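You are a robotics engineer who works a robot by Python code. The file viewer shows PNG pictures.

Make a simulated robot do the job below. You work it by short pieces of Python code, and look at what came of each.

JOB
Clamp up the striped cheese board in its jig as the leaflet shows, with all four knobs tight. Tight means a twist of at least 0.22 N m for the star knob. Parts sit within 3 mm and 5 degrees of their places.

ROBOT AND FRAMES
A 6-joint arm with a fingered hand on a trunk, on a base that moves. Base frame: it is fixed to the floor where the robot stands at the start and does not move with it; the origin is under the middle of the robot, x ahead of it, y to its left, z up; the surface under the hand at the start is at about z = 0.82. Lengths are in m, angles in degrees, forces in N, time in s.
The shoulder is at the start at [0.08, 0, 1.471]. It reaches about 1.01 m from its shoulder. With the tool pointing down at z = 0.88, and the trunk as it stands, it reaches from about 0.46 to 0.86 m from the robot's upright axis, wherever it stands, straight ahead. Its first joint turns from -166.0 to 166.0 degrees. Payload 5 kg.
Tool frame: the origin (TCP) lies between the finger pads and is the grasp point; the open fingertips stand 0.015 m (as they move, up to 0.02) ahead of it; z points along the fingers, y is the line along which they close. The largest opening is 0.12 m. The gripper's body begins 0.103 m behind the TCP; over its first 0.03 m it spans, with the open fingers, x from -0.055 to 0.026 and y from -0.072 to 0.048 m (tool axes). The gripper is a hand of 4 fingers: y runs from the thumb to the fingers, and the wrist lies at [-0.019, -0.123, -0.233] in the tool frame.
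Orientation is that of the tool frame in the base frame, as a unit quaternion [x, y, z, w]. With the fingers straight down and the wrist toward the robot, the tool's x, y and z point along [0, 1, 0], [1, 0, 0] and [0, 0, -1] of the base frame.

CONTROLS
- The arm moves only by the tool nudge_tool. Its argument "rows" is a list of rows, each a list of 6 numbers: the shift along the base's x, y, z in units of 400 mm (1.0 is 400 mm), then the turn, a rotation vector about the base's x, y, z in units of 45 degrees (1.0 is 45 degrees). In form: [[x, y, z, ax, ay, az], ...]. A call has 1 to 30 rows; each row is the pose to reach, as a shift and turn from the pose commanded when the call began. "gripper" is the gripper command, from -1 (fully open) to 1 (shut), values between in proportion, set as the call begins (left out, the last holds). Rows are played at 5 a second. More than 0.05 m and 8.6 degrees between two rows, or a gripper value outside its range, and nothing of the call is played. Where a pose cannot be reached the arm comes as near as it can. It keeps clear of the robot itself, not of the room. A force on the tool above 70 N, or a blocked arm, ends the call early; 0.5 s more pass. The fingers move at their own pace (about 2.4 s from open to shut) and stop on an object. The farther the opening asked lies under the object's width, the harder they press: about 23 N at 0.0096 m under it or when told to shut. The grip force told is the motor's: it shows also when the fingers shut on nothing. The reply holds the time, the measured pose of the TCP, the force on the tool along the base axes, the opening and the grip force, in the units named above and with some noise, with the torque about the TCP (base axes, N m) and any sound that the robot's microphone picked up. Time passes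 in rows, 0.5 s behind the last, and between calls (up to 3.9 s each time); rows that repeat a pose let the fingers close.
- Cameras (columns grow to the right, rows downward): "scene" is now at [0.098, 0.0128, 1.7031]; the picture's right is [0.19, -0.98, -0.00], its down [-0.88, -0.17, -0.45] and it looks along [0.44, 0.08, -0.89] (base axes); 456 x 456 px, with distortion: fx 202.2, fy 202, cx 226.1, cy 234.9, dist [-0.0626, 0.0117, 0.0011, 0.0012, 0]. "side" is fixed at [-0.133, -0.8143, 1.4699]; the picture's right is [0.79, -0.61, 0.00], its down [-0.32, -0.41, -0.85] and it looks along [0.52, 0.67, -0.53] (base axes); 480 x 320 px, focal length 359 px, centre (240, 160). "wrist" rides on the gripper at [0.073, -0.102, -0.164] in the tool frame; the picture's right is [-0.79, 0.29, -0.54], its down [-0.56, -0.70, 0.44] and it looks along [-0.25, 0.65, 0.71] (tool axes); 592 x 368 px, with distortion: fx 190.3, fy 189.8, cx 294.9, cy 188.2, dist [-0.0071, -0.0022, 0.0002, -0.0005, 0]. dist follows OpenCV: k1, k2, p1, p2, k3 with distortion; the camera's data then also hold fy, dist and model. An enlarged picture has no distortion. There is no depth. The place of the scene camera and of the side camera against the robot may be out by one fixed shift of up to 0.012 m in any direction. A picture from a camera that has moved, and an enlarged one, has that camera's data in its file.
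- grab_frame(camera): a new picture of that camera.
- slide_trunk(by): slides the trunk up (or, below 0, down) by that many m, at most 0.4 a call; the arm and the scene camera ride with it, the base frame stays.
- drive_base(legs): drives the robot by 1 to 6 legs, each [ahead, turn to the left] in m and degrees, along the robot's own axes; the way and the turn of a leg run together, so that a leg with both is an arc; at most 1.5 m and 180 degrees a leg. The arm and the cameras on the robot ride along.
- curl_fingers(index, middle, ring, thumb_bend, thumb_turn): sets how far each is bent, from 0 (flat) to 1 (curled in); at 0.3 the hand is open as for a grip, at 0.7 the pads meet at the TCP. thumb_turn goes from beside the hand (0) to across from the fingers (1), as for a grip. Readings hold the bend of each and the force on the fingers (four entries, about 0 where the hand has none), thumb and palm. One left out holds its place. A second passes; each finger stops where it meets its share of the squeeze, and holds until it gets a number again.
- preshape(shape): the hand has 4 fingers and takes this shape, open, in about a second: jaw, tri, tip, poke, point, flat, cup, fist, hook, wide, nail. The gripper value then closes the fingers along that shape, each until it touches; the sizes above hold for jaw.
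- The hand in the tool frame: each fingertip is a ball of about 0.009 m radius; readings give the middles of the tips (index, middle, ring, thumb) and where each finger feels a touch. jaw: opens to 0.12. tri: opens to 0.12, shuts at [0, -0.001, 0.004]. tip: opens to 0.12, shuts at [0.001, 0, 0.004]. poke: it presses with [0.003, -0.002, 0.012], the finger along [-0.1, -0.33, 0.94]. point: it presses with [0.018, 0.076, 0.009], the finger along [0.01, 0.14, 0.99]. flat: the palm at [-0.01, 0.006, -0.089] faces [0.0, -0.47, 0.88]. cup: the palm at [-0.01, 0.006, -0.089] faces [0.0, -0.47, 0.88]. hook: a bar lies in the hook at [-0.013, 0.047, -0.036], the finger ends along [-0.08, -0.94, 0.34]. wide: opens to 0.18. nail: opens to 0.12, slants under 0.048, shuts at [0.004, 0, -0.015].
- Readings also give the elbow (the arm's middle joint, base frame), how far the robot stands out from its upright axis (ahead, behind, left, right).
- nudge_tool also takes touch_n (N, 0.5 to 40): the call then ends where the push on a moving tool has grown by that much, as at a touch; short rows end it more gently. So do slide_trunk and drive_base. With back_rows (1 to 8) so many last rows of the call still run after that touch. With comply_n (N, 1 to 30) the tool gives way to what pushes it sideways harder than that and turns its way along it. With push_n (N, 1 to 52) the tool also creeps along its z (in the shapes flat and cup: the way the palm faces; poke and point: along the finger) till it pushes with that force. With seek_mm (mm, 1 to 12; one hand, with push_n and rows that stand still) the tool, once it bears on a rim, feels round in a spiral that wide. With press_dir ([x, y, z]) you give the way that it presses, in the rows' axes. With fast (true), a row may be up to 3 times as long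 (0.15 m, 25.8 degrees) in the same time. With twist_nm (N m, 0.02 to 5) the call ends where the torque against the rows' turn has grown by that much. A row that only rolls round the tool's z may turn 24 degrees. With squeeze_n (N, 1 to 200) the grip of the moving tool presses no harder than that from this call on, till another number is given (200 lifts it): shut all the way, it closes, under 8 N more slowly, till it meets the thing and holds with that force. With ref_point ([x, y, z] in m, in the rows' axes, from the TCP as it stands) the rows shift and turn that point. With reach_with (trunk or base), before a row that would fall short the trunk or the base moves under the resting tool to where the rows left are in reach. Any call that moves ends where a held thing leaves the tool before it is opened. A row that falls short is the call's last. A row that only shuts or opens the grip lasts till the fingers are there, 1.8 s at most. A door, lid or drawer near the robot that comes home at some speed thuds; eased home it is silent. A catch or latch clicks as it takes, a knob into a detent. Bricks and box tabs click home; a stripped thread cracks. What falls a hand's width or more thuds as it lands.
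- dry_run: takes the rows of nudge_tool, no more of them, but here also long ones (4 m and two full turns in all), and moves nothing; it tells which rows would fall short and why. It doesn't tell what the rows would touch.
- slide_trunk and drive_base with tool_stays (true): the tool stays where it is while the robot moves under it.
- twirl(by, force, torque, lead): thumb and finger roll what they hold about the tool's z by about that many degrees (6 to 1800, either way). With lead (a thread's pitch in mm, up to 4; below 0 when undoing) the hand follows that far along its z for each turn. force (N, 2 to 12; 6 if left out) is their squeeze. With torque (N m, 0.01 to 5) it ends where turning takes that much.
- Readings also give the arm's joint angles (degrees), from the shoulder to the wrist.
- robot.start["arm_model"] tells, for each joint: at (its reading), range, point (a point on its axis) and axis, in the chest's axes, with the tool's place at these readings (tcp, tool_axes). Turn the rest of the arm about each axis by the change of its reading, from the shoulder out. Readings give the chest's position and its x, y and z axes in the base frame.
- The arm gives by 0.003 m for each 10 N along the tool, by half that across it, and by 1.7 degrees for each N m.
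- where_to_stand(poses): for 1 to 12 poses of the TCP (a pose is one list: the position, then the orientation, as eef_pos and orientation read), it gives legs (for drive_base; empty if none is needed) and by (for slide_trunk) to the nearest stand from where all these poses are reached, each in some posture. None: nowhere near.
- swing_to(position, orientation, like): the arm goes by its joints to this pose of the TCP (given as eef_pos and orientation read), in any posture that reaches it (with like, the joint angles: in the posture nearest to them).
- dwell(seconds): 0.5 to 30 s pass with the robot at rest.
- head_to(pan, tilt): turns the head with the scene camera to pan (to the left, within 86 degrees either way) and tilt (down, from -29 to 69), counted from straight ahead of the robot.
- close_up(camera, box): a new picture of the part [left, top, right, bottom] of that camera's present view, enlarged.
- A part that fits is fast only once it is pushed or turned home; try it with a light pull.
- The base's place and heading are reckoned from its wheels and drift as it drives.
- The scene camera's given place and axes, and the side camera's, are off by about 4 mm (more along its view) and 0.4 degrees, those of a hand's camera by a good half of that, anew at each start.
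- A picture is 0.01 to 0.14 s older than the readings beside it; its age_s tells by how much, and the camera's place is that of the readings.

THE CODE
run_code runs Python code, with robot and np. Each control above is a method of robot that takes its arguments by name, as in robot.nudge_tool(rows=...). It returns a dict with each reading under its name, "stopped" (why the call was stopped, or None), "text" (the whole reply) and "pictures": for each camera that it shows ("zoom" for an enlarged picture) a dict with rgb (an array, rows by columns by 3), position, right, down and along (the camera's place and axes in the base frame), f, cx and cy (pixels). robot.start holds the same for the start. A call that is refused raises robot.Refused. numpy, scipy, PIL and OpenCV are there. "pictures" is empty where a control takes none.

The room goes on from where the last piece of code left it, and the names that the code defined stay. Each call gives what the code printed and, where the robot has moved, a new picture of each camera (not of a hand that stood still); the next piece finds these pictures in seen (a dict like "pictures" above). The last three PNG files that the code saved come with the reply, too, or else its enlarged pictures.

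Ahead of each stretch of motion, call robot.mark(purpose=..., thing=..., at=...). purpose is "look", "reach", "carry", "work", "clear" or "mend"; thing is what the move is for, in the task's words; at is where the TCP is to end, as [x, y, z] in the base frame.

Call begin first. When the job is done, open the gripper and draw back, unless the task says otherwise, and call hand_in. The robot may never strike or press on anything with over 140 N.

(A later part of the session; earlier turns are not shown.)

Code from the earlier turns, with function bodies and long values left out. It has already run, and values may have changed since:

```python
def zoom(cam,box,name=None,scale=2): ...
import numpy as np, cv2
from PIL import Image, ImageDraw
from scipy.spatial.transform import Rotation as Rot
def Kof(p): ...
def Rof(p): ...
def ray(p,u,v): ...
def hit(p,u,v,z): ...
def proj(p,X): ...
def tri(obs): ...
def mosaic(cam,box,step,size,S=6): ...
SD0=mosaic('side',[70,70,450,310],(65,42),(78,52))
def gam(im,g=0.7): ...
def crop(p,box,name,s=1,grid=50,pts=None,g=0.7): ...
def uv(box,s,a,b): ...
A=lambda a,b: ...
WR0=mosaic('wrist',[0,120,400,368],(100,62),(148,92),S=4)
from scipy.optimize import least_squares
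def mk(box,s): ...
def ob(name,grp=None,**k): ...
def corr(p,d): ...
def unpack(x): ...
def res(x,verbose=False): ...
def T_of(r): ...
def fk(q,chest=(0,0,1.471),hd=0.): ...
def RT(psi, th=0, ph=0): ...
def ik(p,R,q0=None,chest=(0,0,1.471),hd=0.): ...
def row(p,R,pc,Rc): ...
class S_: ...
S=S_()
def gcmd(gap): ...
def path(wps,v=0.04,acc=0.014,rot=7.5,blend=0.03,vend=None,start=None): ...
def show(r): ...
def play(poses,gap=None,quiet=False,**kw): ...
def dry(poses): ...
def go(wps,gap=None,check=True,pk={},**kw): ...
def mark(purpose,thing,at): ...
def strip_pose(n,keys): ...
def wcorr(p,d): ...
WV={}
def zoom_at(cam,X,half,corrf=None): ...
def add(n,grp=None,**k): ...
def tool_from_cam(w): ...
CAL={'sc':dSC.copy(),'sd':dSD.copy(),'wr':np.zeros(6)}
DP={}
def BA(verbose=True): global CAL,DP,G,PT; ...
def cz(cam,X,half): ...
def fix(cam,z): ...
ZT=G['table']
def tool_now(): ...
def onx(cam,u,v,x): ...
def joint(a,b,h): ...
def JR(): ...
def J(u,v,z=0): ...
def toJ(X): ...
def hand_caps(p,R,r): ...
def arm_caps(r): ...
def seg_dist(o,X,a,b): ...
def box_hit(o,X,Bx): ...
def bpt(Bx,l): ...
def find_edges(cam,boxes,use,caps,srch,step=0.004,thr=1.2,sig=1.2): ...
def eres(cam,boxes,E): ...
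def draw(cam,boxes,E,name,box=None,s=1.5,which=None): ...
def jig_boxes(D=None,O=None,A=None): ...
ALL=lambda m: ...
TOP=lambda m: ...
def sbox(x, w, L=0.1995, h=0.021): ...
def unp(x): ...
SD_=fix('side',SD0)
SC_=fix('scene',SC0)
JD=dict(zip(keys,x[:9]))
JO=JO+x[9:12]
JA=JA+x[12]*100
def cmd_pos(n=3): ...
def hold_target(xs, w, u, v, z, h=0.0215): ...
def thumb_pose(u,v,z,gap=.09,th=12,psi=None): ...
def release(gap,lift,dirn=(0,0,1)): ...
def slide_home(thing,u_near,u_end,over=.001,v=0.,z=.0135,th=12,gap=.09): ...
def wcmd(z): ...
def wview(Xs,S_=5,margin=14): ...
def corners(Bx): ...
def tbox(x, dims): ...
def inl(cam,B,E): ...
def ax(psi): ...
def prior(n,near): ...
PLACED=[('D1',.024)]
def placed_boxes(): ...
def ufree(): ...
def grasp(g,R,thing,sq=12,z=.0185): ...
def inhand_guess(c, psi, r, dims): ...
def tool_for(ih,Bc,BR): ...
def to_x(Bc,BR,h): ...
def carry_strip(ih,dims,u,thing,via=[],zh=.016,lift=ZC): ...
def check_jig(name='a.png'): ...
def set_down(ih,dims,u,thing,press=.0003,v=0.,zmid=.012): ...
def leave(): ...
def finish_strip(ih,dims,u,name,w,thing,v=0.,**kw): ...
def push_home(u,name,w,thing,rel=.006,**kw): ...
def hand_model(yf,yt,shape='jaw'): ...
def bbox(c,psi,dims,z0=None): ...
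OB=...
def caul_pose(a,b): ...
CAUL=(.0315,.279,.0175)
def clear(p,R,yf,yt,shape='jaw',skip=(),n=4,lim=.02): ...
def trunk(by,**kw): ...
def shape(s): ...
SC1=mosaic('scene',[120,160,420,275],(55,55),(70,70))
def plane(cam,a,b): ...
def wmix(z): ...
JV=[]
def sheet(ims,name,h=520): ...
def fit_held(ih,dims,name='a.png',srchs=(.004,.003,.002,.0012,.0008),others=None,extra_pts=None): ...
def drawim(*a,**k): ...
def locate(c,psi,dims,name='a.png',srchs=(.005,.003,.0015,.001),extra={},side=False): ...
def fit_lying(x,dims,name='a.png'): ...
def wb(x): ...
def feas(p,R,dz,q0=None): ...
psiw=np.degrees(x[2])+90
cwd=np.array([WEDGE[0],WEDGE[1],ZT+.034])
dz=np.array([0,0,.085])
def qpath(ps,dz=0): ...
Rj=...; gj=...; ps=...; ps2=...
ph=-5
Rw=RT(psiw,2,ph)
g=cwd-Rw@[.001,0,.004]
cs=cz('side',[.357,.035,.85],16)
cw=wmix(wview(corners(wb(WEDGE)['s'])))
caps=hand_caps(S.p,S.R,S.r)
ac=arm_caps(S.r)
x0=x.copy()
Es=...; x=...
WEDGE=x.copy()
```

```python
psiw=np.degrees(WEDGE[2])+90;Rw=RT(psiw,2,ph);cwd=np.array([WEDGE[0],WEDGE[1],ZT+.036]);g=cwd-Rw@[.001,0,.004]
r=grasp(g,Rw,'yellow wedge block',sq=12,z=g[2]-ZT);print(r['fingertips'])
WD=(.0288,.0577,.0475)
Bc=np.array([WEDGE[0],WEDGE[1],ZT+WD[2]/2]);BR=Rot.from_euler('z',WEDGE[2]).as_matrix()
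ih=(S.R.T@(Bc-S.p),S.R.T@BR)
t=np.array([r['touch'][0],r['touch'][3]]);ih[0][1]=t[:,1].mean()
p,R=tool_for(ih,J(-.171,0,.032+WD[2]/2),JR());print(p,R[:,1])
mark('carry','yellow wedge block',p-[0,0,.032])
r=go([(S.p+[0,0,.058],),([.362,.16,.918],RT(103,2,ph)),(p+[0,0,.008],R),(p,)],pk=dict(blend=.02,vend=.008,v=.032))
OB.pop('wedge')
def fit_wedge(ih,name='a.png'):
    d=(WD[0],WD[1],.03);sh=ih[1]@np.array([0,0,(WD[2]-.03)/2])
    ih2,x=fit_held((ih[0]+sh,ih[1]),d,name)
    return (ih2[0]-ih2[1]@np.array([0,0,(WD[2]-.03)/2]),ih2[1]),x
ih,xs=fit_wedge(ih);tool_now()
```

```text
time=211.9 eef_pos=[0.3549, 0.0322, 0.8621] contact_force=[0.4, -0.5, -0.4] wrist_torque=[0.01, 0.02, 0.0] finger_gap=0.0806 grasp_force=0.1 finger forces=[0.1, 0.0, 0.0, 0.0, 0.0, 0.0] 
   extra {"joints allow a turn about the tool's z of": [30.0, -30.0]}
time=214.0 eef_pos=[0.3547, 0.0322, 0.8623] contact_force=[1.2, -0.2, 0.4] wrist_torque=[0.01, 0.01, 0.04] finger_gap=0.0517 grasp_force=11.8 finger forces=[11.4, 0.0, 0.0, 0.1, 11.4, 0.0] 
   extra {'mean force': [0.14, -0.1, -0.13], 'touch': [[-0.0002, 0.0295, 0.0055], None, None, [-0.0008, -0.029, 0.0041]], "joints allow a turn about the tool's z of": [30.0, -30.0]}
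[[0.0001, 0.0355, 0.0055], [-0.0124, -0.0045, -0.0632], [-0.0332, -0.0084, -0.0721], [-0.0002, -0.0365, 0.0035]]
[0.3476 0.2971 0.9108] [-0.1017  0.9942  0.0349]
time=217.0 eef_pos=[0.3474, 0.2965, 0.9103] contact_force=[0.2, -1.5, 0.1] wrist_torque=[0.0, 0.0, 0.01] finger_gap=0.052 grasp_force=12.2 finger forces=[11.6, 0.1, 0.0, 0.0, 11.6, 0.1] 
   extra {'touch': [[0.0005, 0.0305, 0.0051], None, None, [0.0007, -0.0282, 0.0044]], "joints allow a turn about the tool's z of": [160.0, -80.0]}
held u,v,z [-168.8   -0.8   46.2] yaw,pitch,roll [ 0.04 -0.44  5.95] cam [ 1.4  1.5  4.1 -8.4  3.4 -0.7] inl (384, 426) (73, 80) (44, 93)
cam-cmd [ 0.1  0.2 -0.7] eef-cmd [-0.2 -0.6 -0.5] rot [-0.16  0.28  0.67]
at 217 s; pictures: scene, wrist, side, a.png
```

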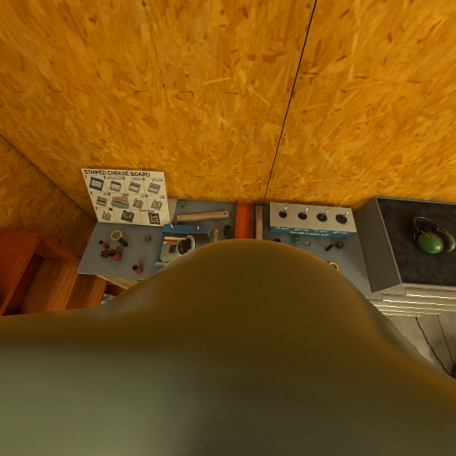

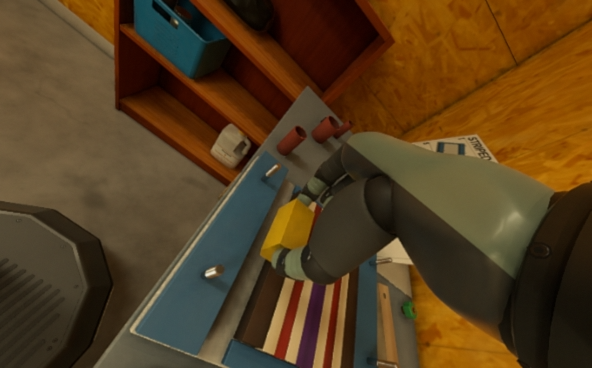

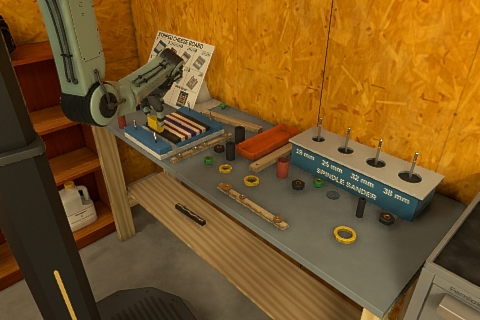

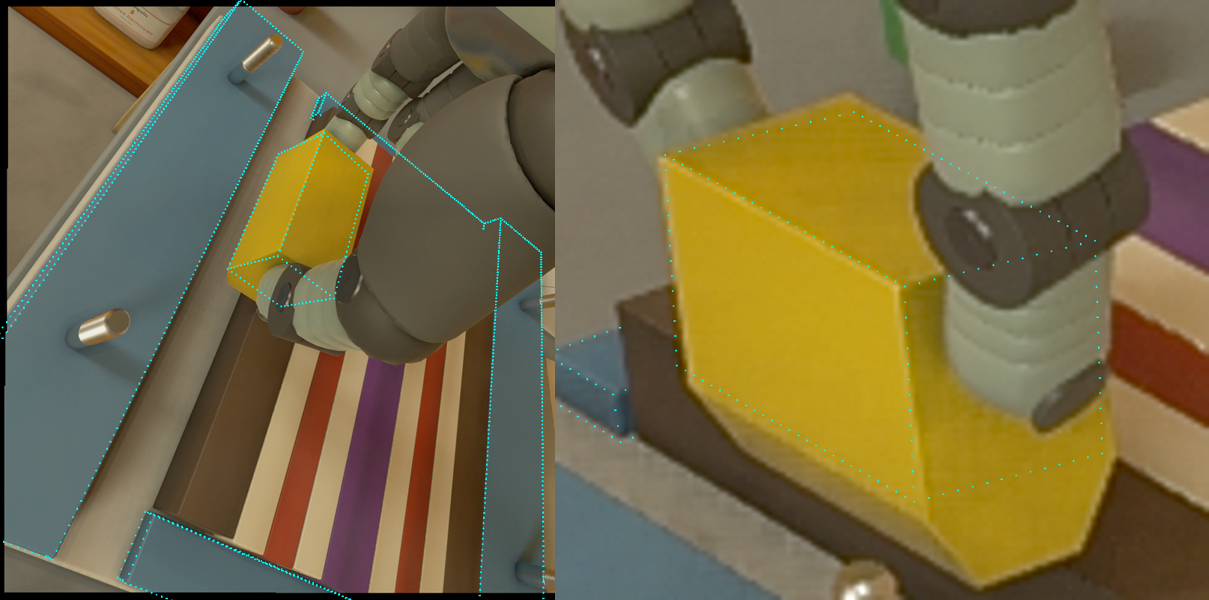

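```python
def edge_w(E,k=3):
    key=[(e[0],)+tuple(np.where(np.abs(np.abs(e[1])-1)<1e-6,np.sign(e[1]),0).astype(int)) for e in E]
    from collections import Counter
    cn=Counter(key);return np.array([min(1,np.sqrt(k/cn[q])) for q in key]),key
def rob(r,c=1.5): return np.sign(r)*c*np.sqrt(np.log1p((r/c)**2))
print(len(JV))
npl=[7,8,8,8,9,9]
tipsg={'fingertips':[[.001,.025,.004],[-.012,0,-.05],[-.03,0,-.06],[0,-.025,.003]]}
keys=list(JD);P0=list(PLACED)
SDn=fix('side',mosaic('side',[110,90,240,170],(65,42),(78,52)))
def boxes_for(D,n,O=None,A=None):
    B=jig_boxes(D,O,A);R=B['ff'][1];u=D['u0'];O=JO if O is None else O
    for nm,w in P0[:n]:
        B[nm]=(O+R@np.array([u-w/2,0,D['hf']/2]),R,[w/2-.0002,.0998,D['hf']/2]);u-=w
    return B
nv=len(JV);x0=np.r_[[JD[k] for k in keys],np.zeros(4),np.zeros(6),np.zeros(6*nv),np.zeros(6)];x=x0.copy()
sg=np.r_[[.0006]*9,.002,.002,.0007,.002,[.0015]*3,[.003]*3,([.0006]*3+[.0012]*3)*nv,[.001]*3,[.001]*3]
def unp(x):
    D=dict(zip(keys,x[:9]));O=JO+x[9:12];A=JA+np.degrees(x[12])
    cams=[corr(wcorr(JV[i][0],x[13:19]),x[19+6*i:25+6*i]) for i in range(nv)]
    return D,O,A,cams,corr(SD_,x[-6:])
for srch in(.002,.0012,.0008):
    D,O,A,cams,sd=unp(x);EE=[]
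    for i,c_ in enumerate(cams):
        B=boxes_for(D,npl[i],O,A);p,R=JV[i][2:]
        B['held']=(p+R@[0,0,.012],R,[.104,.018,.016] if i<nv-1 else [.02,.035,.032])
        use={k:(lambda m:m[2]>0) for k in('ff','nf','rl','rr')};use.update({k:(lambda m:m[2]>0 and m[0]<0) for k,_ in P0[:npl[i]]})
        EE.append(find_edges(c_,B,use,hand_caps(p,R,tipsg if i<nv-1 else S.r),srch,step=.004))
    B=boxes_for(D,0,O,A);EE.append(find_edges(sd,B,{k:ALL for k in B},[],srch))
    WW=[edge_w(E,4)[0] for E in EE]
    def f(x):
        D,O,A,cams,sd=unp(x);B=boxes_for(D,9,O,A)
        return np.r_[np.concatenate([rob(eres(c_,B,E)*(1 if j<nv else .6))*w for j,(c_,E,w) in enumerate(zip(cams+[sd],EE,WW))]),(x-x0)/sg]
    x=least_squares(f,x,x_scale=.001,max_nfev=8).x
D,O,A,cams,sd=unp(x)
print({k:round(v*1000,2) for k,v in D.items()},x[9:13]*1000,'mount',(x[13:19]*1000).round(2),'side',(x[-6:]*1000).round(2));print((x[19:-6].reshape(-1,6)*1000).round(1))
B=boxes_for(D,9,O,A)
for c_,E in zip(cams,EE):
    e=eres(c_,B,E)/np.array([q[4] for q in E])*.2;k=edge_w(E)[1]
    print({str(q):round(float(np.median(e[[a==q for a in k]])),2) for q in set(k) if abs(np.median(e[[a==q for a in k]]))>.3},inl(c_,B,E))
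sheet([drawim(cams[-1],B,EE[-2],which=['ff','nf','rl','rr']),drawim(cams[-2],B,EE[-3],which=['ff','nf','rl','rr'])],'a.png',750)
```

```text
6
{'u0': np.float64(0.9), 'u1': np.float64(49.55), 'u2': np.float64(-187.3), 'u3': np.float64(-235.19), 'hw': np.float64(120.08), 'vi': np.float64(101.31), 'ur': np.float64(-156.35), 'hf': np.float64(21.41), 'hr': np.float64(7.21)} [-0.5412 -0.7413 -0.3484 -1.1241] mount [ 0.91 -0.26 -0.96 -0.9  -0.91 -0.18] side [-0.3  -0.63  0.13 -0.38  0.24  0.34]
[[ 0.1  0.  -0.3  0.1 -0.  -1. ]
 [ 0.2  0.2  0.3 -0.4  0.6 -0.4]
 [ 0.1  0.  -0.2  0.1 -0.4  0.4]
 [-0.5  0.4  0.4 -0.9 -0.5  0.9]
 [-0.  -0.4 -0.3  0.6 -0.3  0.9]
 [ 0.2  0.1  0.2 -0.7  0.5 -0.8]]
{"('R2', np.int64(-1), np.int64(0), np.int64(1))": 0.36} (428, 434)
{} (424, 433)
{} (392, 399)
{} (399, 405)
{} (366, 374)
{"('rl', np.int64(0), np.int64(1), np.int64(1))": -0.31} (329, 334)
at 217 s; pictures: a.png
```

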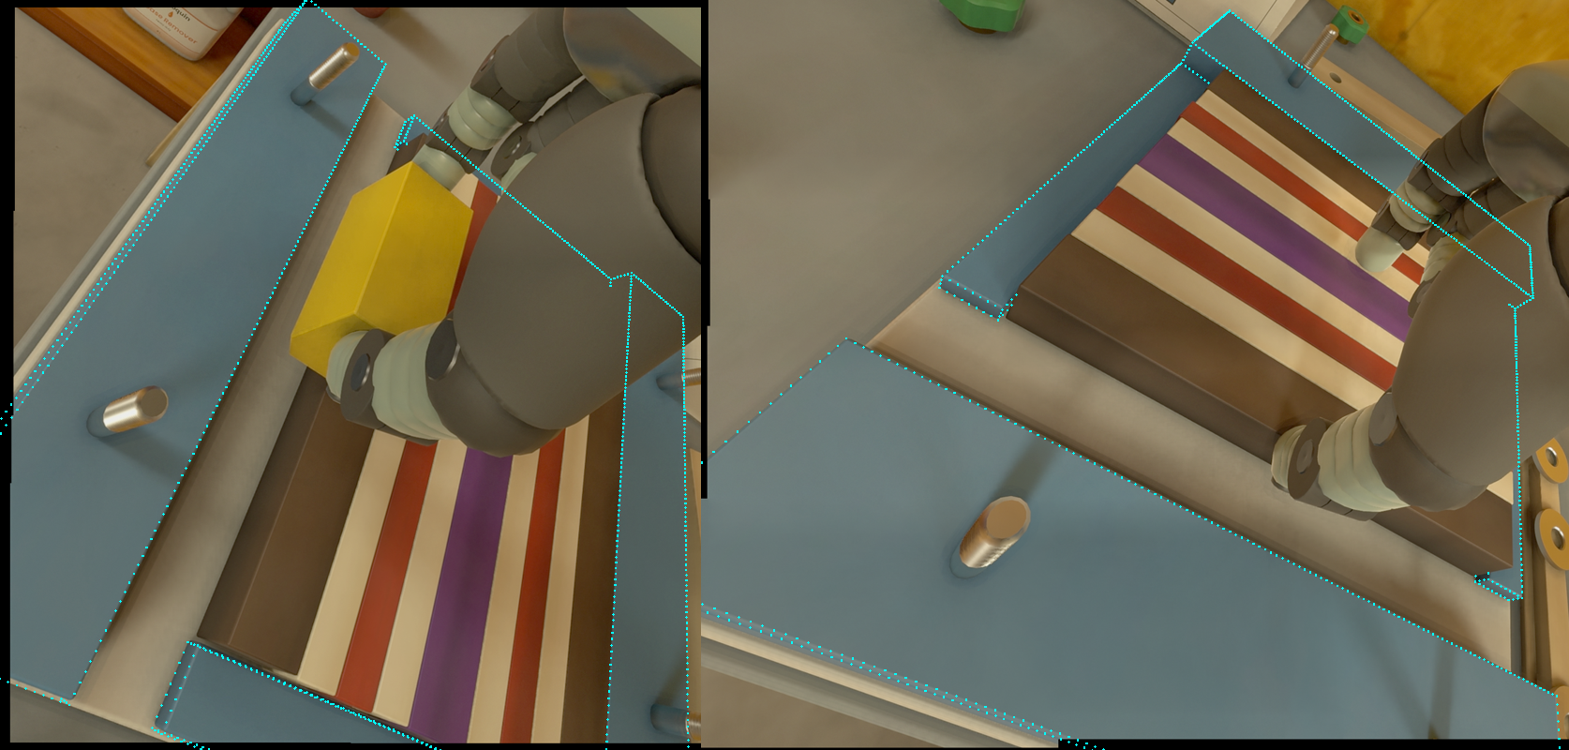

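```python
JCAM=cams
JD=D;JO=O;JA=A;CAL['wr']=CAL['wr']+x[13:19];CAL['sd']=CAL['sd']+x[-6:];SD_=fix('side',SD0);OB.update(jig_boxes())
def placed_boxes():
    B=boxes_for(JD,9);return {k:B[k] for k,_ in P0}
def wcam(pts,held=None,S_=5):
    # hand camera view, its pose refined on the jig's edges
    cw=wmix(wview(pts,S_));B=dict(jig_boxes(),**placed_boxes(),**FIXED,**(held or {}));caps=hand_caps(S.p,S.R,S.r)
    use={k:TOP for k in('ff','nf','rl','rr')};use.update({k:(lambda m:m[2]>0 and m[0]<0) for k,_ in P0});x=np.zeros(6)
    for srch in(.002,.0012,.0008):
        E=find_edges(corr(cw,x),B,use,caps,srch,step=.004)
        if not E:break
        w=edge_w(E,4)[0]
        x=least_squares(lambda x:np.r_[rob(eres(corr(cw,x),B,E))*w,x/([.0006]*3+[.0012]*3)],x,x_scale=.001,max_nfev=10).x
    print('cam',(x*1000).round(1),inl(corr(cw,x),B,E));return corr(cw,x)
FIXED={}
def fit_box(xs,dims,cams,sg,sel=ALL,srchs=(.004,.003,.002,.0012,.0008),occ=None,name='a.png',h=520):
    x=np.array(xs,float);x0=x.copy();caps=hand_caps(S.p,S.R,S.r);ac=arm_caps(S.r)
    Bj=dict(jig_boxes(),**placed_boxes(),**FIXED) if occ is None else occ
    for srch in srchs:
        B=dict(Bj,s=sbox(x,*dims));Es=[find_edges(c_,B,{'s':sel},caps+(ac if j else []),srch,step=.002) for j,c_ in enumerate(cams)];Ws=[edge_w(E,4)[0] for E in Es]
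        cc=1.5 if srch<.0025 else 5
        x=least_squares(lambda x:np.r_[np.concatenate([rob(eres(c_,dict(s=sbox(x,*dims)),E)*(.6 if j else 1),cc)*w for j,(c_,E,w) in enumerate(zip(cams,Es,Ws))]),(x-x0)/sg],x,x_scale=.001,max_nfev=15).x
    B=dict(Bj,s=sbox(x,*dims));sheet([drawim(c_,B,E,which=['s']) for c_,E in zip(cams,Es) if E],name,h)
    print('u,v,z',(x[:3]*1000).round(1),'yaw,pitch,roll',np.degrees(x[3:]).round(2),[inl(c_,B,E) for c_,E in zip(cams,Es)]);return x
cw=JCAM[-1];cs=cz('side',J(-.171,0,.05),20)
xs=fit_box([-.171,0,.048,0,0,0],(WD[0],WD[1],.032),[cw,cs],[.004,.002,.002,.05,.05,.1],sel=lambda m:m[2]>=0)
```

```text
u,v,z [-167.7    0.7   44.7] yaw,pitch,roll [0.31 0.13 1.09] [(70, 76), (74, 74)]
at 217 s; pictures: a.png
```

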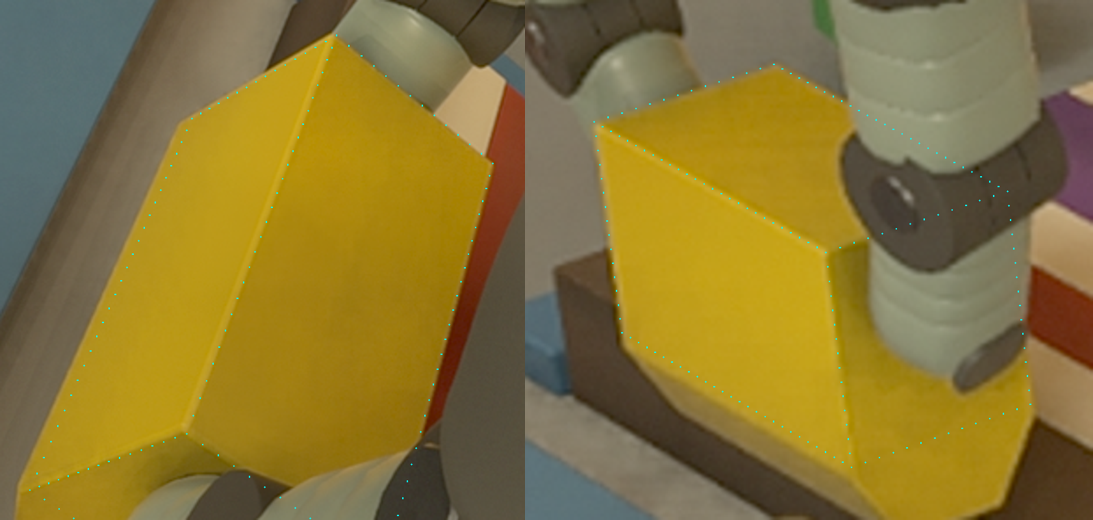

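```python
Bx=sbox(xs,WD[0],WD[1],.032);Bc=Bx[0]+Bx[1]@[0,0,.016-.0225];ih=(S.R.T@(Bc-S.p),S.R.T@Bx[1])
p1,R1=tool_for(ih,J(-.1712,0,.024+.0225),JR());p2=p1-[0,0,.0248]
mark('carry','yellow wedge block',p2)
ps=path([(p1,R1)],v=.006,acc=.003,rot=1.5)+path([(p2,R1)],v=.0045,acc=.0045,vend=.002,start=(p1,R1))
r=play(ps,touch_n=5)
if r['stopped']:S.p=cmd_pos();print(S.p,p2)
cw=wcam([J(-.24,.1,.02),J(-.24,-.12,.02),J(-.1,-.12,.02),J(-.1,.1,.02)]);cs=cz('side',J(-.171,0,.03),20)
xs=fit_box([-.171,0,.013,0,0,0],(WD[0],WD[1],.032),[cw,cs],[.004,.002,.002,.05,.05,.1],sel=lambda m:m[2]>=0)
```

```text
time=219.4 eef_pos=[0.3446, 0.2963, 0.8787] contact_force=[-0.3, 0.0, 2.3] wrist_torque=[-0.02, 0.0, 0.02] finger_gap=0.0521 grasp_force=11.5 finger forces=[11.8, 0.0, 0.1, 0.1, 11.9, 0.0] 
   extra {'touch': [[0.0008, 0.0303, 0.0051], None, None, [0.0006, -0.0283, 0.004]], "joints allow a turn about the tool's z of": [180.0, -100.0]}
cam [ 0.5 -0.5  0.4 -0.7 -0.2  0.6] (337, 339)
u,v,z [-170.8   -0.1   13.2] yaw,pitch,roll [-0.23  0.28 -0.  ] [(66, 71), (54, 61)]
at 219 s; pictures: scene, wrist, side, a.png
```

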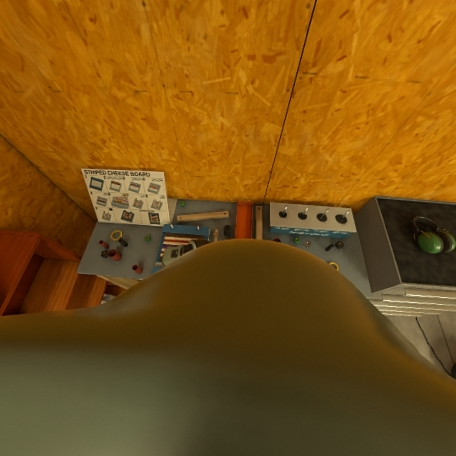

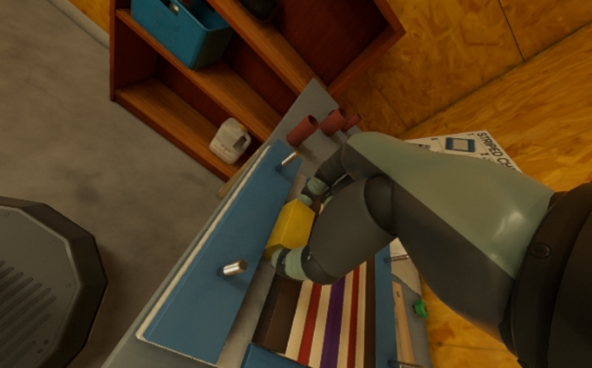

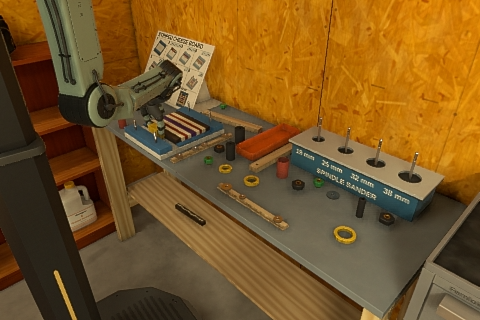

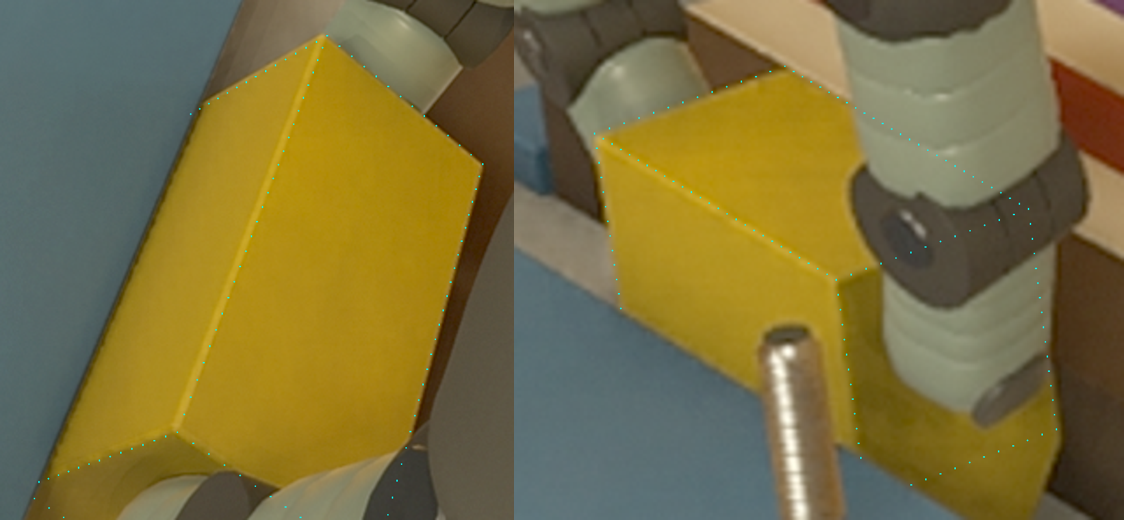

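```python
FIXED['wedge']=sbox([-.1708,0,0,0,0,0],.0295,.058,.045);OB['wedge']=FIXED['wedge']
SCn=fix('scene',SC1);WRc=corr(wcorr(WR0,CAL['wr']),DP[0]);W1c=corr(wcorr(WV[1],CAL['wr']),DP[1])
def fit_tab(x,cams,sg,occ={},sel=TOP,srchs=(.004,.003,.002,.001),capsl=None):
    x=np.array(x,float);x0=x.copy();mkb=lambda x:dict(occ,s=tbox(x[:3],x[3:6]))
    for srch in srchs:
        Es=[find_edges(c_,mkb(x),{'s':sel},capsl[j] if capsl else [],srch,step=.003) for j,c_ in enumerate(cams)];Ws=[edge_w(E,4)[0] for E in Es]
        x=least_squares(lambda x:np.r_[np.concatenate([rob(eres(c_,mkb(x),E)*.6,1.5)*w for c_,E,w in zip(cams,Es,Ws)]),(x-x0)/sg],x,x_scale=.001,max_nfev=15).x
    print(x[:2],np.degrees(x[2]).round(2),(x[3:]*1000).round(1),[inl(c_,mkb(x),E) for c_,E in zip(cams,Es)]);return x,Es,mkb(x)
occ={'sander':OB['sander']}
xt,Et,Bt=fit_tab([.656,.027,np.radians(95.8),.086,.256,.028],[SC_,SCn,SD_,WRc],[.005,.005,.03,.005,.005,.003],occ)
cc,pp=caul_pose('C2_hf','C2_hn');xc2,E2,B2_=fit_tab([cc[0],cc[1],np.radians(pp),*CAUL],[SC_,SCn,SD_,WRc],[.005,.005,.03,.002,.003,.001],dict(occ,t=Bt['s']))
cc,pp=caul_pose('C1_hl','C1_hr');xc1,E1,B1_=fit_tab([cc[0],cc[1],np.radians(pp),*CAUL],[SC_,SCn,SD_,WRc],[.005,.005,.03,.002,.003,.001])
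Bt['c']=B2_['s']
sheet([drawim(SCn,Bt,Et[1]+E2[1],which=['s','c']),drawim(WRc,Bt,Et[3]+E2[3],which=['s','c'])],'a.png',750)
for xx in(.53,.58,.63,.75):
    def side_y(x,s):
        n=np.array([np.cos(x[2]),np.sin(x[2])]);n*=np.sign(n[1]);p=x[:2]+n*s*x[3]/2;return p[1]-(xx-p[0])*n[0]/n[1]
    print(xx,'gap',round((side_y(xt,-1)-side_y(xc2,1))*1000,1))
```

```text
[0.6556 0.026 ] 95.79 [ 85.  256.3  28.2] [(213, 226), (212, 226), (131, 225), (194, 218)]
[ 0.6361 -0.0584] -83.56 [ 32.  284.4  16.4] [(144, 169), (208, 208), (128, 129), (172, 177)]
[0.6535 0.2547] 16.23 [ 32.3 283.7  16.2] [(178, 208), (178, 208), (194, 207), (108, 108)]
0.53 gap 24.8
0.58 gap 24.3
0.63 gap 23.7
0.75 gap 22.3
at 219 s; pictures: a.png
```

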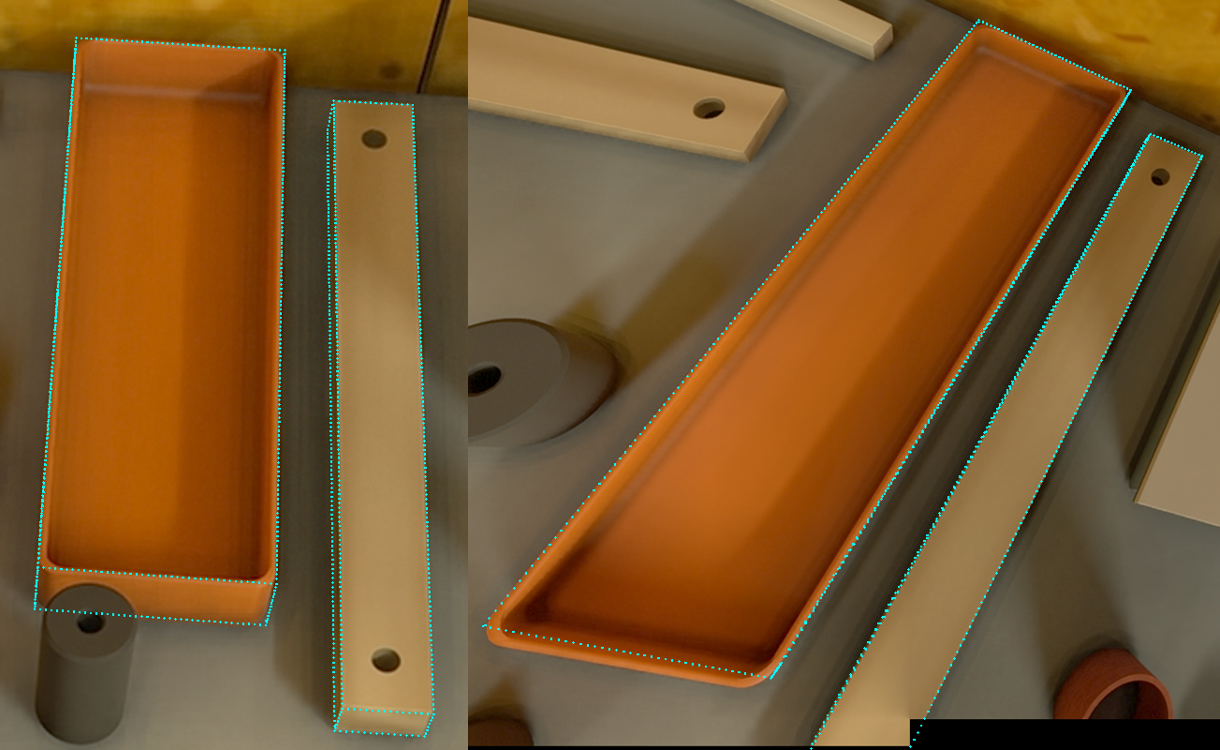

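```python
OB['tray']=tbox(xt[:3],xt[3:]);OB['C2']=tbox(xc2[:3],xc2[3:]);OB['C1']=tbox(xc1[:3],xc1[3:]);CAUL=(.0322,.284,.0165)
c2=np.r_[xc2[:2],ZT];ps2=np.degrees(xc2[2])+180;ex,ey=ax(ps2)
Rh=RT(91,0);gap=.046;yf=gap/2+.008
fp=c2+ex*.130+ey*(.0161+.009+.003);fp[2]=ZT+.0135
gh=fp-Rh@[.001,yf,.004];gh2=gh-ey*.027
print(gh,clear(gh,Rh,yf,-yf-.001,'tip'),clear(gh2,Rh,yf,-yf-.001,'tip',skip=['C2']))
mark('clear','yellow wedge block',S.p+[0,0,.045])
ps=[(S.p,S.R)]+path([(S.p+[0,0,.055],),([.45,.14,.935],RT(95,0,-2)),([gh[0],gh[1],.93],Rh)],blend=.02)
print(dry(ps))
r=play([(S.p,S.R)]+path([(S.p+[0,0,.035],)],v=.018,acc=.009),gap=.068)
mark('reach','right caul',gh)
r=go([([.37,.28,.935],),([.45,.14,.935],RT(95,0,-2)),([gh[0],gh[1],.93],Rh)],gap=gap,pk=dict(blend=.025))
trunk(-.045)
tool_now();c2,ps2=locate(c2,ps2,CAUL)
```

```text
[ 0.5053 -0.076   0.8389] [(3.1, 'C2', 'index'), (3.5, 'bench', 'index')] [(3.5, 'bench', 'index'), (15.2, 'slv4', 'thumb')]
every row is in reach
time=221.4 eef_pos=[0.343, 0.2955, 0.9125] contact_force=[0.6, 0.1, 0.0] wrist_torque=[0.04, 0.01, -0.01] finger_gap=0.0683 grasp_force=0.0 finger forces=[0.0, 0.0, 0.0, 0.0, 0.1, 0.0] 
   extra {"joints allow a turn about the tool's z of": [160.0, -80.0]}
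time=224.4 eef_pos=[0.5049, -0.0735, 0.9288] contact_force=[1.2, 1.4, 0.1] wrist_torque=[0.03, 0.01, 0.01] finger_gap=0.0451 grasp_force=0.0 finger forces=[0.0, 0.0, 0.0, 0.0, 0.0, 0.0] 
   extra {"joints allow a turn about the tool's z of": [210.0, -10.0]}
time=225.3 eef_pos=[0.5067, -0.0755, 0.8849] contact_force=[-0.1, 0.9, -0.3] wrist_torque=[-0.02, 0.03, 0.01] finger_gap=0.0451 grasp_force=0.1 finger forces=[0.0, 0.0, 0.1, 0.1, 0.0, 0.0] 
trunk [-0.79, 0.05] cmd-exp [0.3 1.1 0.3]
cam-cmd [-1.5  0.5 -0. ] eef-cmd [ 1.1 -0.5 -0.4] rot [0.01 0.13 0.64]
located [ 0.6362 -0.058 ] 96.4 shift mm [0.1 0.4] inliers (62, 62)
at 225 s; pictures: scene, wrist, side, a.png
```

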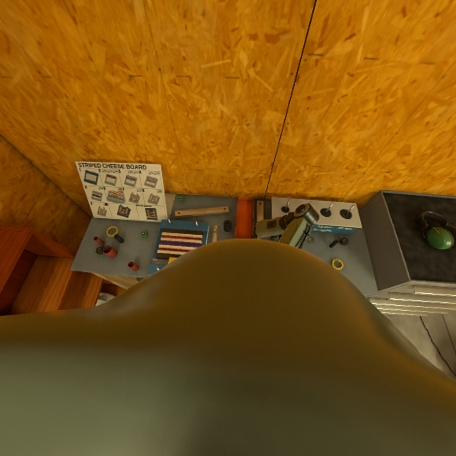

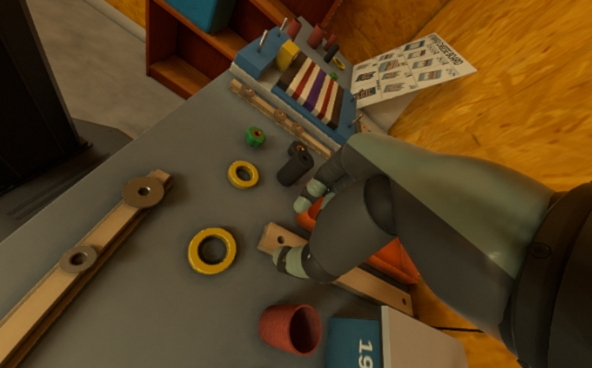

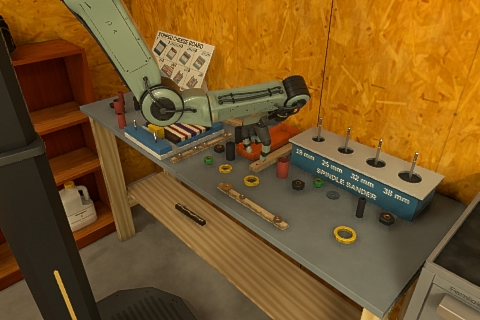

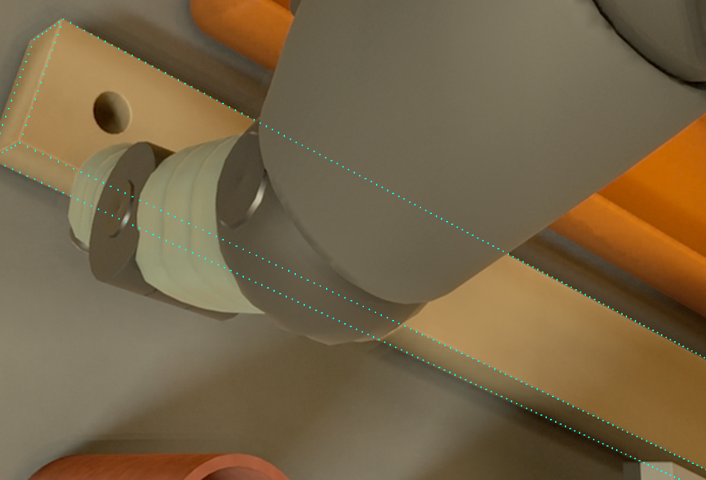

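```python
ex,ey=ax(ps2);fp=c2+ex*.130+ey*(.0161+.009+.003);fp[2]=ZT+.013
gh=fp-Rh@[.001,yf,.004];gh2=gh-ey*.028
mark('work','right caul',gh2)
a=(gh,Rh);b=(gh2,Rh)
ps=path([a],v=.014,acc=.008,vend=.005)+path([b],v=.008,acc=.004,start=a)+path([(gh2+ey*.002+[0,0,.02],),(gh2+[0.01,.005,.085],),([.585,-.085,.932],RT(101,0,3))],blend=.012,start=b,v=.03,acc=.01)
print(dry(ps));r=play(ps)
shape('jaw')
far=c2-ex*.141;psn=ps2+np.degrees(.025/.271);exn,eyn=ax(psn)
c2,ps2=locate(far+exn*.141,psn,CAUL,srchs=(.01,.007,.004,.002,.001));OB['C2']=bbox(c2,ps2,CAUL)
ex,ey=ax(ps2)
for off in(.036,.042,.048,.054):
  for lat in(-.002,0):
    R=RT(ps2,0,4);g=c2+ex*off+ey*lat;g[2]=ZT+.0178
    print(off,lat,g,clear(g,R,.030,-.031,'jaw',skip=['C2']),clear(g+[0,0,.03],R,.030,-.031,'jaw',skip=['C2'],n=2))
```

```text
every row is in reach
time=229.4 eef_pos=[0.5849, -0.0855, 0.9323] contact_force=[-0.2, 0.5, 0.0] wrist_torque=[0.02, 0.03, 0.05] finger_gap=0.0452 grasp_force=0.0 finger forces=[0.0, 0.0, 0.0, 0.0, 0.0, 0.0] 
   extra {"joints allow a turn about the tool's z of": [210.0, -10.0]}
time=230.3 eef_pos=[0.5846, -0.0854, 0.9322] contact_force=[0.1, -1.1, 1.0] wrist_torque=[-0.01, -0.02, -0.03] finger_gap=0.1114 grasp_force=0.1 finger forces=[0.0, 0.0, 0.0, 0.0, 0.0, 0.0] 
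located [ 0.6369 -0.07  ] 101.24 shift mm [-1.4  0.8] inliers (147, 149)
0.036 -0.002 [ 0.6019 -0.079   0.8392] [(-8.0, 'sander', 'thumb'), (-0.7, 'tray', 'middle'), (2.6, 'sp3', 'wrist'), (3.8, 'bench', 'middle')] [(-4.1, 'sander', 'thumb'), (18.6, 'tray', 'middle')]
0.036 0 [ 0.6015 -0.077   0.8392] [(-7.8, 'sander', 'thumb'), (-2.6, 'tray', 'middle'), (3.1, 'sp3', 'wrist'), (3.8, 'bench', 'middle')] [(-3.9, 'sander', 'thumb'), (17.3, 'tray', 'middle')]
0.042 -0.002 [ 0.596  -0.0801  0.8392] [(-2.3, 'sander', 'thumb'), (-0.1, 'tray', 'middle'), (3.8, 'bench', 'middle'), (7.8, 'sp3', 'wrist')] [(1.8, 'sander', 'thumb'), (18.9, 'tray', 'middle')]
0.042 0 [ 0.5957 -0.0782  0.8392] [(-2.1, 'sander', 'thumb'), (-2.0, 'tray', 'middle'), (3.8, 'bench', 'middle'), (8.2, 'sp3', 'wrist')] [(2.0, 'sander', 'thumb'), (17.7, 'tray', 'middle')]
0.048 -0.002 [ 0.5902 -0.0813  0.8392] [(0.4, 'tray', 'middle'), (3.6, 'sander', 'thumb'), (3.8, 'bench', 'middle'), (13.1, 'sp3', 'wrist')] [(7.8, 'sander', 'thumb'), (19.3, 'tray', 'middle')]
0.048 0 [ 0.5898 -0.0794  0.8392] [(-1.5, 'tray', 'middle'), (3.7, 'sander', 'thumb'), (3.8, 'bench', 'middle'), (13.5, 'sp3', 'wrist')] [(8.0, 'sander', 'thumb'), (18.0, 'tray', 'middle')]
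0.054 -0.002 [ 0.5843 -0.0825  0.8392] [(1.0, 'tray', 'middle'), (3.8, 'bench', 'middle'), (9.4, 'sander', 'thumb'), (14.7, 'slv4', 'thumb')] [(13.8, 'sander', 'thumb'), (18.9, 'slv4', 'thumb')]
0.054 0 [ 0.5839 -0.0805  0.8392] [(-1.0, 'tray', 'middle'), (3.8, 'bench', 'middle'), (9.6, 'sander', 'thumb'), (15.5, 'slv4', 'thumb')] [(14.0, 'sander', 'thumb'), (18.4, 'tray', 'middle')]
at 231 s; pictures: scene, wrist, side, a.png
```

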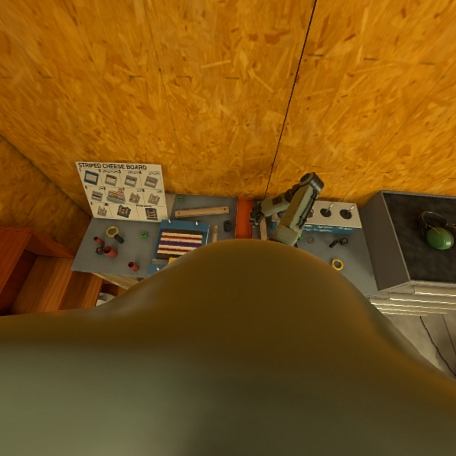

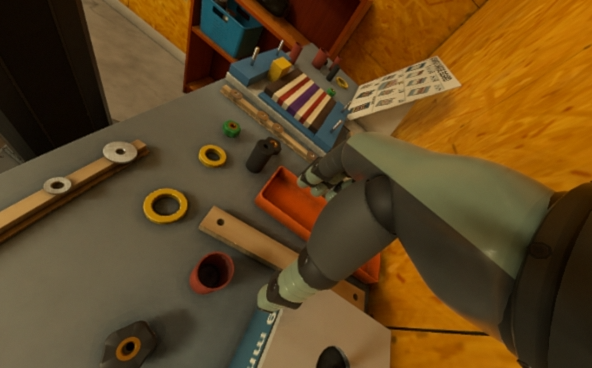

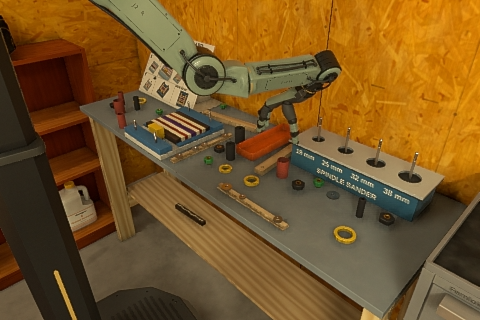

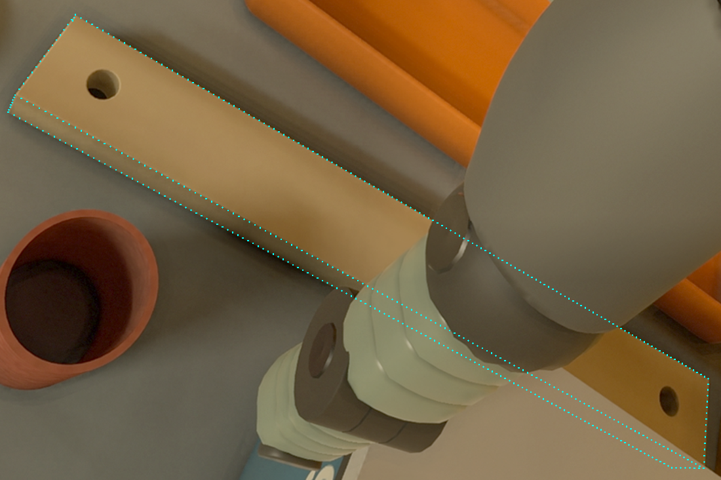

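```python
R=RT(ps2,1.5,3);g=c2+ex*.053-ey*.003;g[2]=ZT+.0175
print(clear(g,R,.030,-.031,'jaw',skip=['C2']),clear(g+[0,0,.07],R,.05,-.05,'jaw'),clear(g+[0,0,.085],R,.068,-.068,'jaw'))
mark('reach','right caul',g)
a=(g+[0,0,.065],R);b=(g+[0,0,.025],R)
ps=path([a],v=.0045,acc=.004)+path([b],v=.012,acc=.008,vend=.008,start=a)
r=play(ps,gap=.042);print(r['fingertips'])
r=play(path([(g,R)],v=.005,acc=.005),touch_n=4)
if r['stopped'] or max(r['finger forces'])>2: raise RuntimeError('touch')
r=play([(S.p,S.R)],gap=0.,squeeze_n=22);print(r['fingertips'])
c2,ps2=locate(c2,ps2,CAUL,srchs=(.008,.005,.003,.002,.001))
```

```text
[(2.5, 'tray', 'middle'), (4.2, 'bench', 'thumb'), (9.3, 'sander', 'thumb'), (14.2, 'slv4', 'thumb')] [(15.8, 'sander', 'thumb')] [(16.3, 'sander', 'thumb')]
time=233.8 eef_pos=[0.5849, -0.0832, 0.8634] contact_force=[1.1, -0.2, 0.4] wrist_torque=[0.0, 0.03, 0.03] finger_gap=0.042 grasp_force=0.1 finger forces=[0.0, 0.0, 0.1, 0.0, 0.0, 0.0] 
   extra {"joints allow a turn about the tool's z of": [250.0, -10.0]}
[[0.0082, 0.029, 0.0046], [-0.0143, 0.0295, 0.0048], [-0.0353, 0.0311, 0.0], [-0.0003, -0.0313, 0.0034]]
time=235.2 eef_pos=[0.5868, -0.0838, 0.8403] contact_force=[-0.4, -0.8, 0.0] wrist_torque=[0.01, 0.01, 0.03] finger_gap=0.042 grasp_force=0.1 finger forces=[0.1, 0.1, 0.0, 0.1, 0.1, 0.1] 
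   extra {"joints allow a turn about the tool's z of": [240.0, 0.0]}
time=236.3 eef_pos=[0.5861, -0.0851, 0.839] contact_force=[-0.1, 0.3, -0.3] wrist_torque=[-0.02, 0.02, -0.01] finger_gap=0.029 grasp_force=21.8 finger forces=[7.6, 3.4, 2.1, 0.0, 13.2, 0.1] 
   extra {'mean force': [0.01, 0.02, 0.07], 'touch': [[0.0082, 0.0176, 0.0044], [-0.0139, 0.0163, 0.004], [-0.0358, 0.0151, 0.0008], [-0.0006, -0.0159, 0.003]], "joints allow a turn about the tool's z of": [240.0, 0.0]}
[[0.0079, 0.0225, 0.0041], [-0.0139, 0.0231, 0.0041], [-0.0364, 0.0214, -0.0004], [0.0006, -0.0225, 0.0035]]
located [ 0.6369 -0.0734] 100.58 shift mm [ 0.1 -3.4] inliers (89, 89)
at 236 s; pictures: scene, wrist, side, a.png
```

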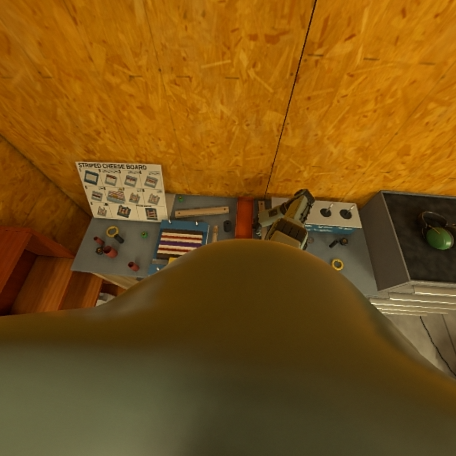

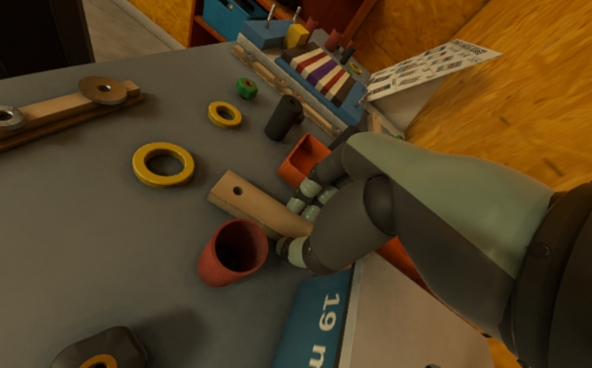

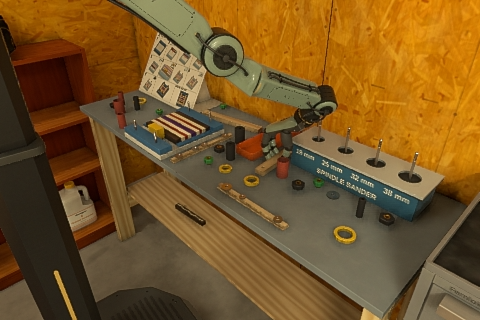

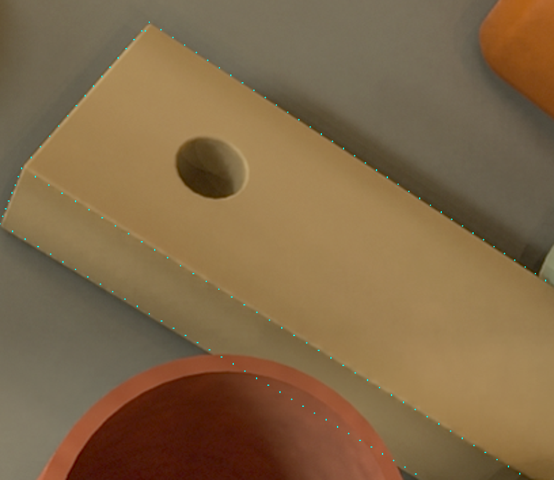

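```python
ihC=inhand_guess(c2,ps2,{},CAUL);print(ihC)
def cylbox(cam,c,r,z0,z1):
    P=np.array([c[0],c[1],(z0+z1)/2]);d=(P-cam['position'])[:2];a=np.arctan2(d[1],d[0]);L=np.linalg.norm(d)
    return (P,Rot.from_euler('z',a).as_matrix(),[1e-5,r/np.sqrt(max(1-(r/L)**2,.2)),(z1-z0)/2])
VERT=lambda m:abs(m[2])<1e-6 and m[0]>0
ST={'FL':(.0282,.068),'FR':(.0282,-.068),'NL':(-.2147,.068),'NR':(-.2147,-.068)}
views=[(c_,hand_caps(JV[i][2],JV[i][3],tipsg)) for i,c_ in enumerate(JCAM)]+[(SD_,[]),(fix('scene',SC1),[])]
ims=[]
for n in ST:
    x=np.r_[J(*ST[n])[:2],.004];z0,z1=JO[2]+.040,JO[2]+.058
    for srch in(.002,.001,.0007):
        Es=[find_edges(c_,{'s':cylbox(c_,x[:2],x[2],z0,z1)},{'s':VERT},cp,srch,step=.0015) for c_,cp in views]
        if n=='NR':Es[-1]=[]
        x=least_squares(lambda x:np.r_[np.concatenate([rob(eres(c_,{'s':cylbox(c_,x[:2],x[2],z0,z1)},E)*min(1,.0003/E[0][5]))*.5 for (c_,_),E in zip(views,Es) if E]),(x[2]-.004)/.0003],x,x_scale=.001).x
    print(n,(toJ([x[0],x[1],0])[:2]*1000).round(2),round(x[2]*1000,2),[len(E) for E in Es],[round(float(np.abs(eres(c_,{'s':cylbox(c_,x[:2],x[2],z0,z1)},E)).mean()*.2),2) for (c_,_),E in zip(views,Es) if E])
    ST[n]=tuple(toJ([x[0],x[1],0])[:2])
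def patch(cam,X,half,pts,size=260):
    p=proj(cam,X)[0];k=half*cam['f']/((np.array(X)-cam['position'])@cam['along']);box=(p[0]-k+.5,p[1]-k+.5,p[0]+k+.5,p[1]+k+.5)
    im=Image.fromarray(gam(cam['rgb'],.65)).transform((size,size),Image.EXTENT,box,Image.BICUBIC);d=ImageDraw.Draw(im)
    for u_,v_ in proj(cam,pts):
        a,b=(u_-p[0])/k*size/2+size/2,(v_-p[1])/k*size/2+size/2;d.ellipse([a-.9,b-.9,a+.9,b+.9],fill=(0,255,255))
    return im
def circ(c,r,R=np.eye(3),n=24):
    t=np.linspace(0,2*np.pi,n,endpoint=False);return np.array(c)+np.stack([np.cos(t),np.sin(t),0*t],1)*r@R.T
HS=.0625
sheet([patch(c_,J(*ST[n],HS),.009,np.r_[circ(J(*ST[n],HS),.003),[J(*ST[n],HS)]]) for n,c_ in[('NL',JCAM[4]),('NL',JCAM[5]),('NR',JCAM[5]),('NR',SD_),('FL',JCAM[0]),('FR',SD_)]],'a.png',260)
```

```text
(array([-0.0528, -0.0006,  0.0065]), array([[-0.013 ,  0.9985,  0.0523],
       [ 0.9996,  0.0116,  0.0262],
       [ 0.0255,  0.0526, -0.9983]]))
FL [29.03 67.66] 3.32 [24, 24, 24, 24, 24, 0, 24, 20] [0.07, 0.08, 0.09, 0.06, 0.05, 0.54, 0.6]
FR [ 30.72 -66.71] 3.22 [0, 0, 0, 0, 0, 14, 24, 24] [0.04, 0.17, 1.13]
NL [-214.65   68.4 ] 3.82 [24, 24, 24, 24, 24, 24, 24, 0] [0.12, 0.11, 0.13, 0.23, 0.36, 0.37, 0.83]
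NR [-215.21  -67.75] 3.92 [24, 24, 24, 24, 0, 24, 15, 0] [0.02, 0.07, 0.03, 0.13, 0.1, 0.25]
at 236 s; pictures: a.png
```

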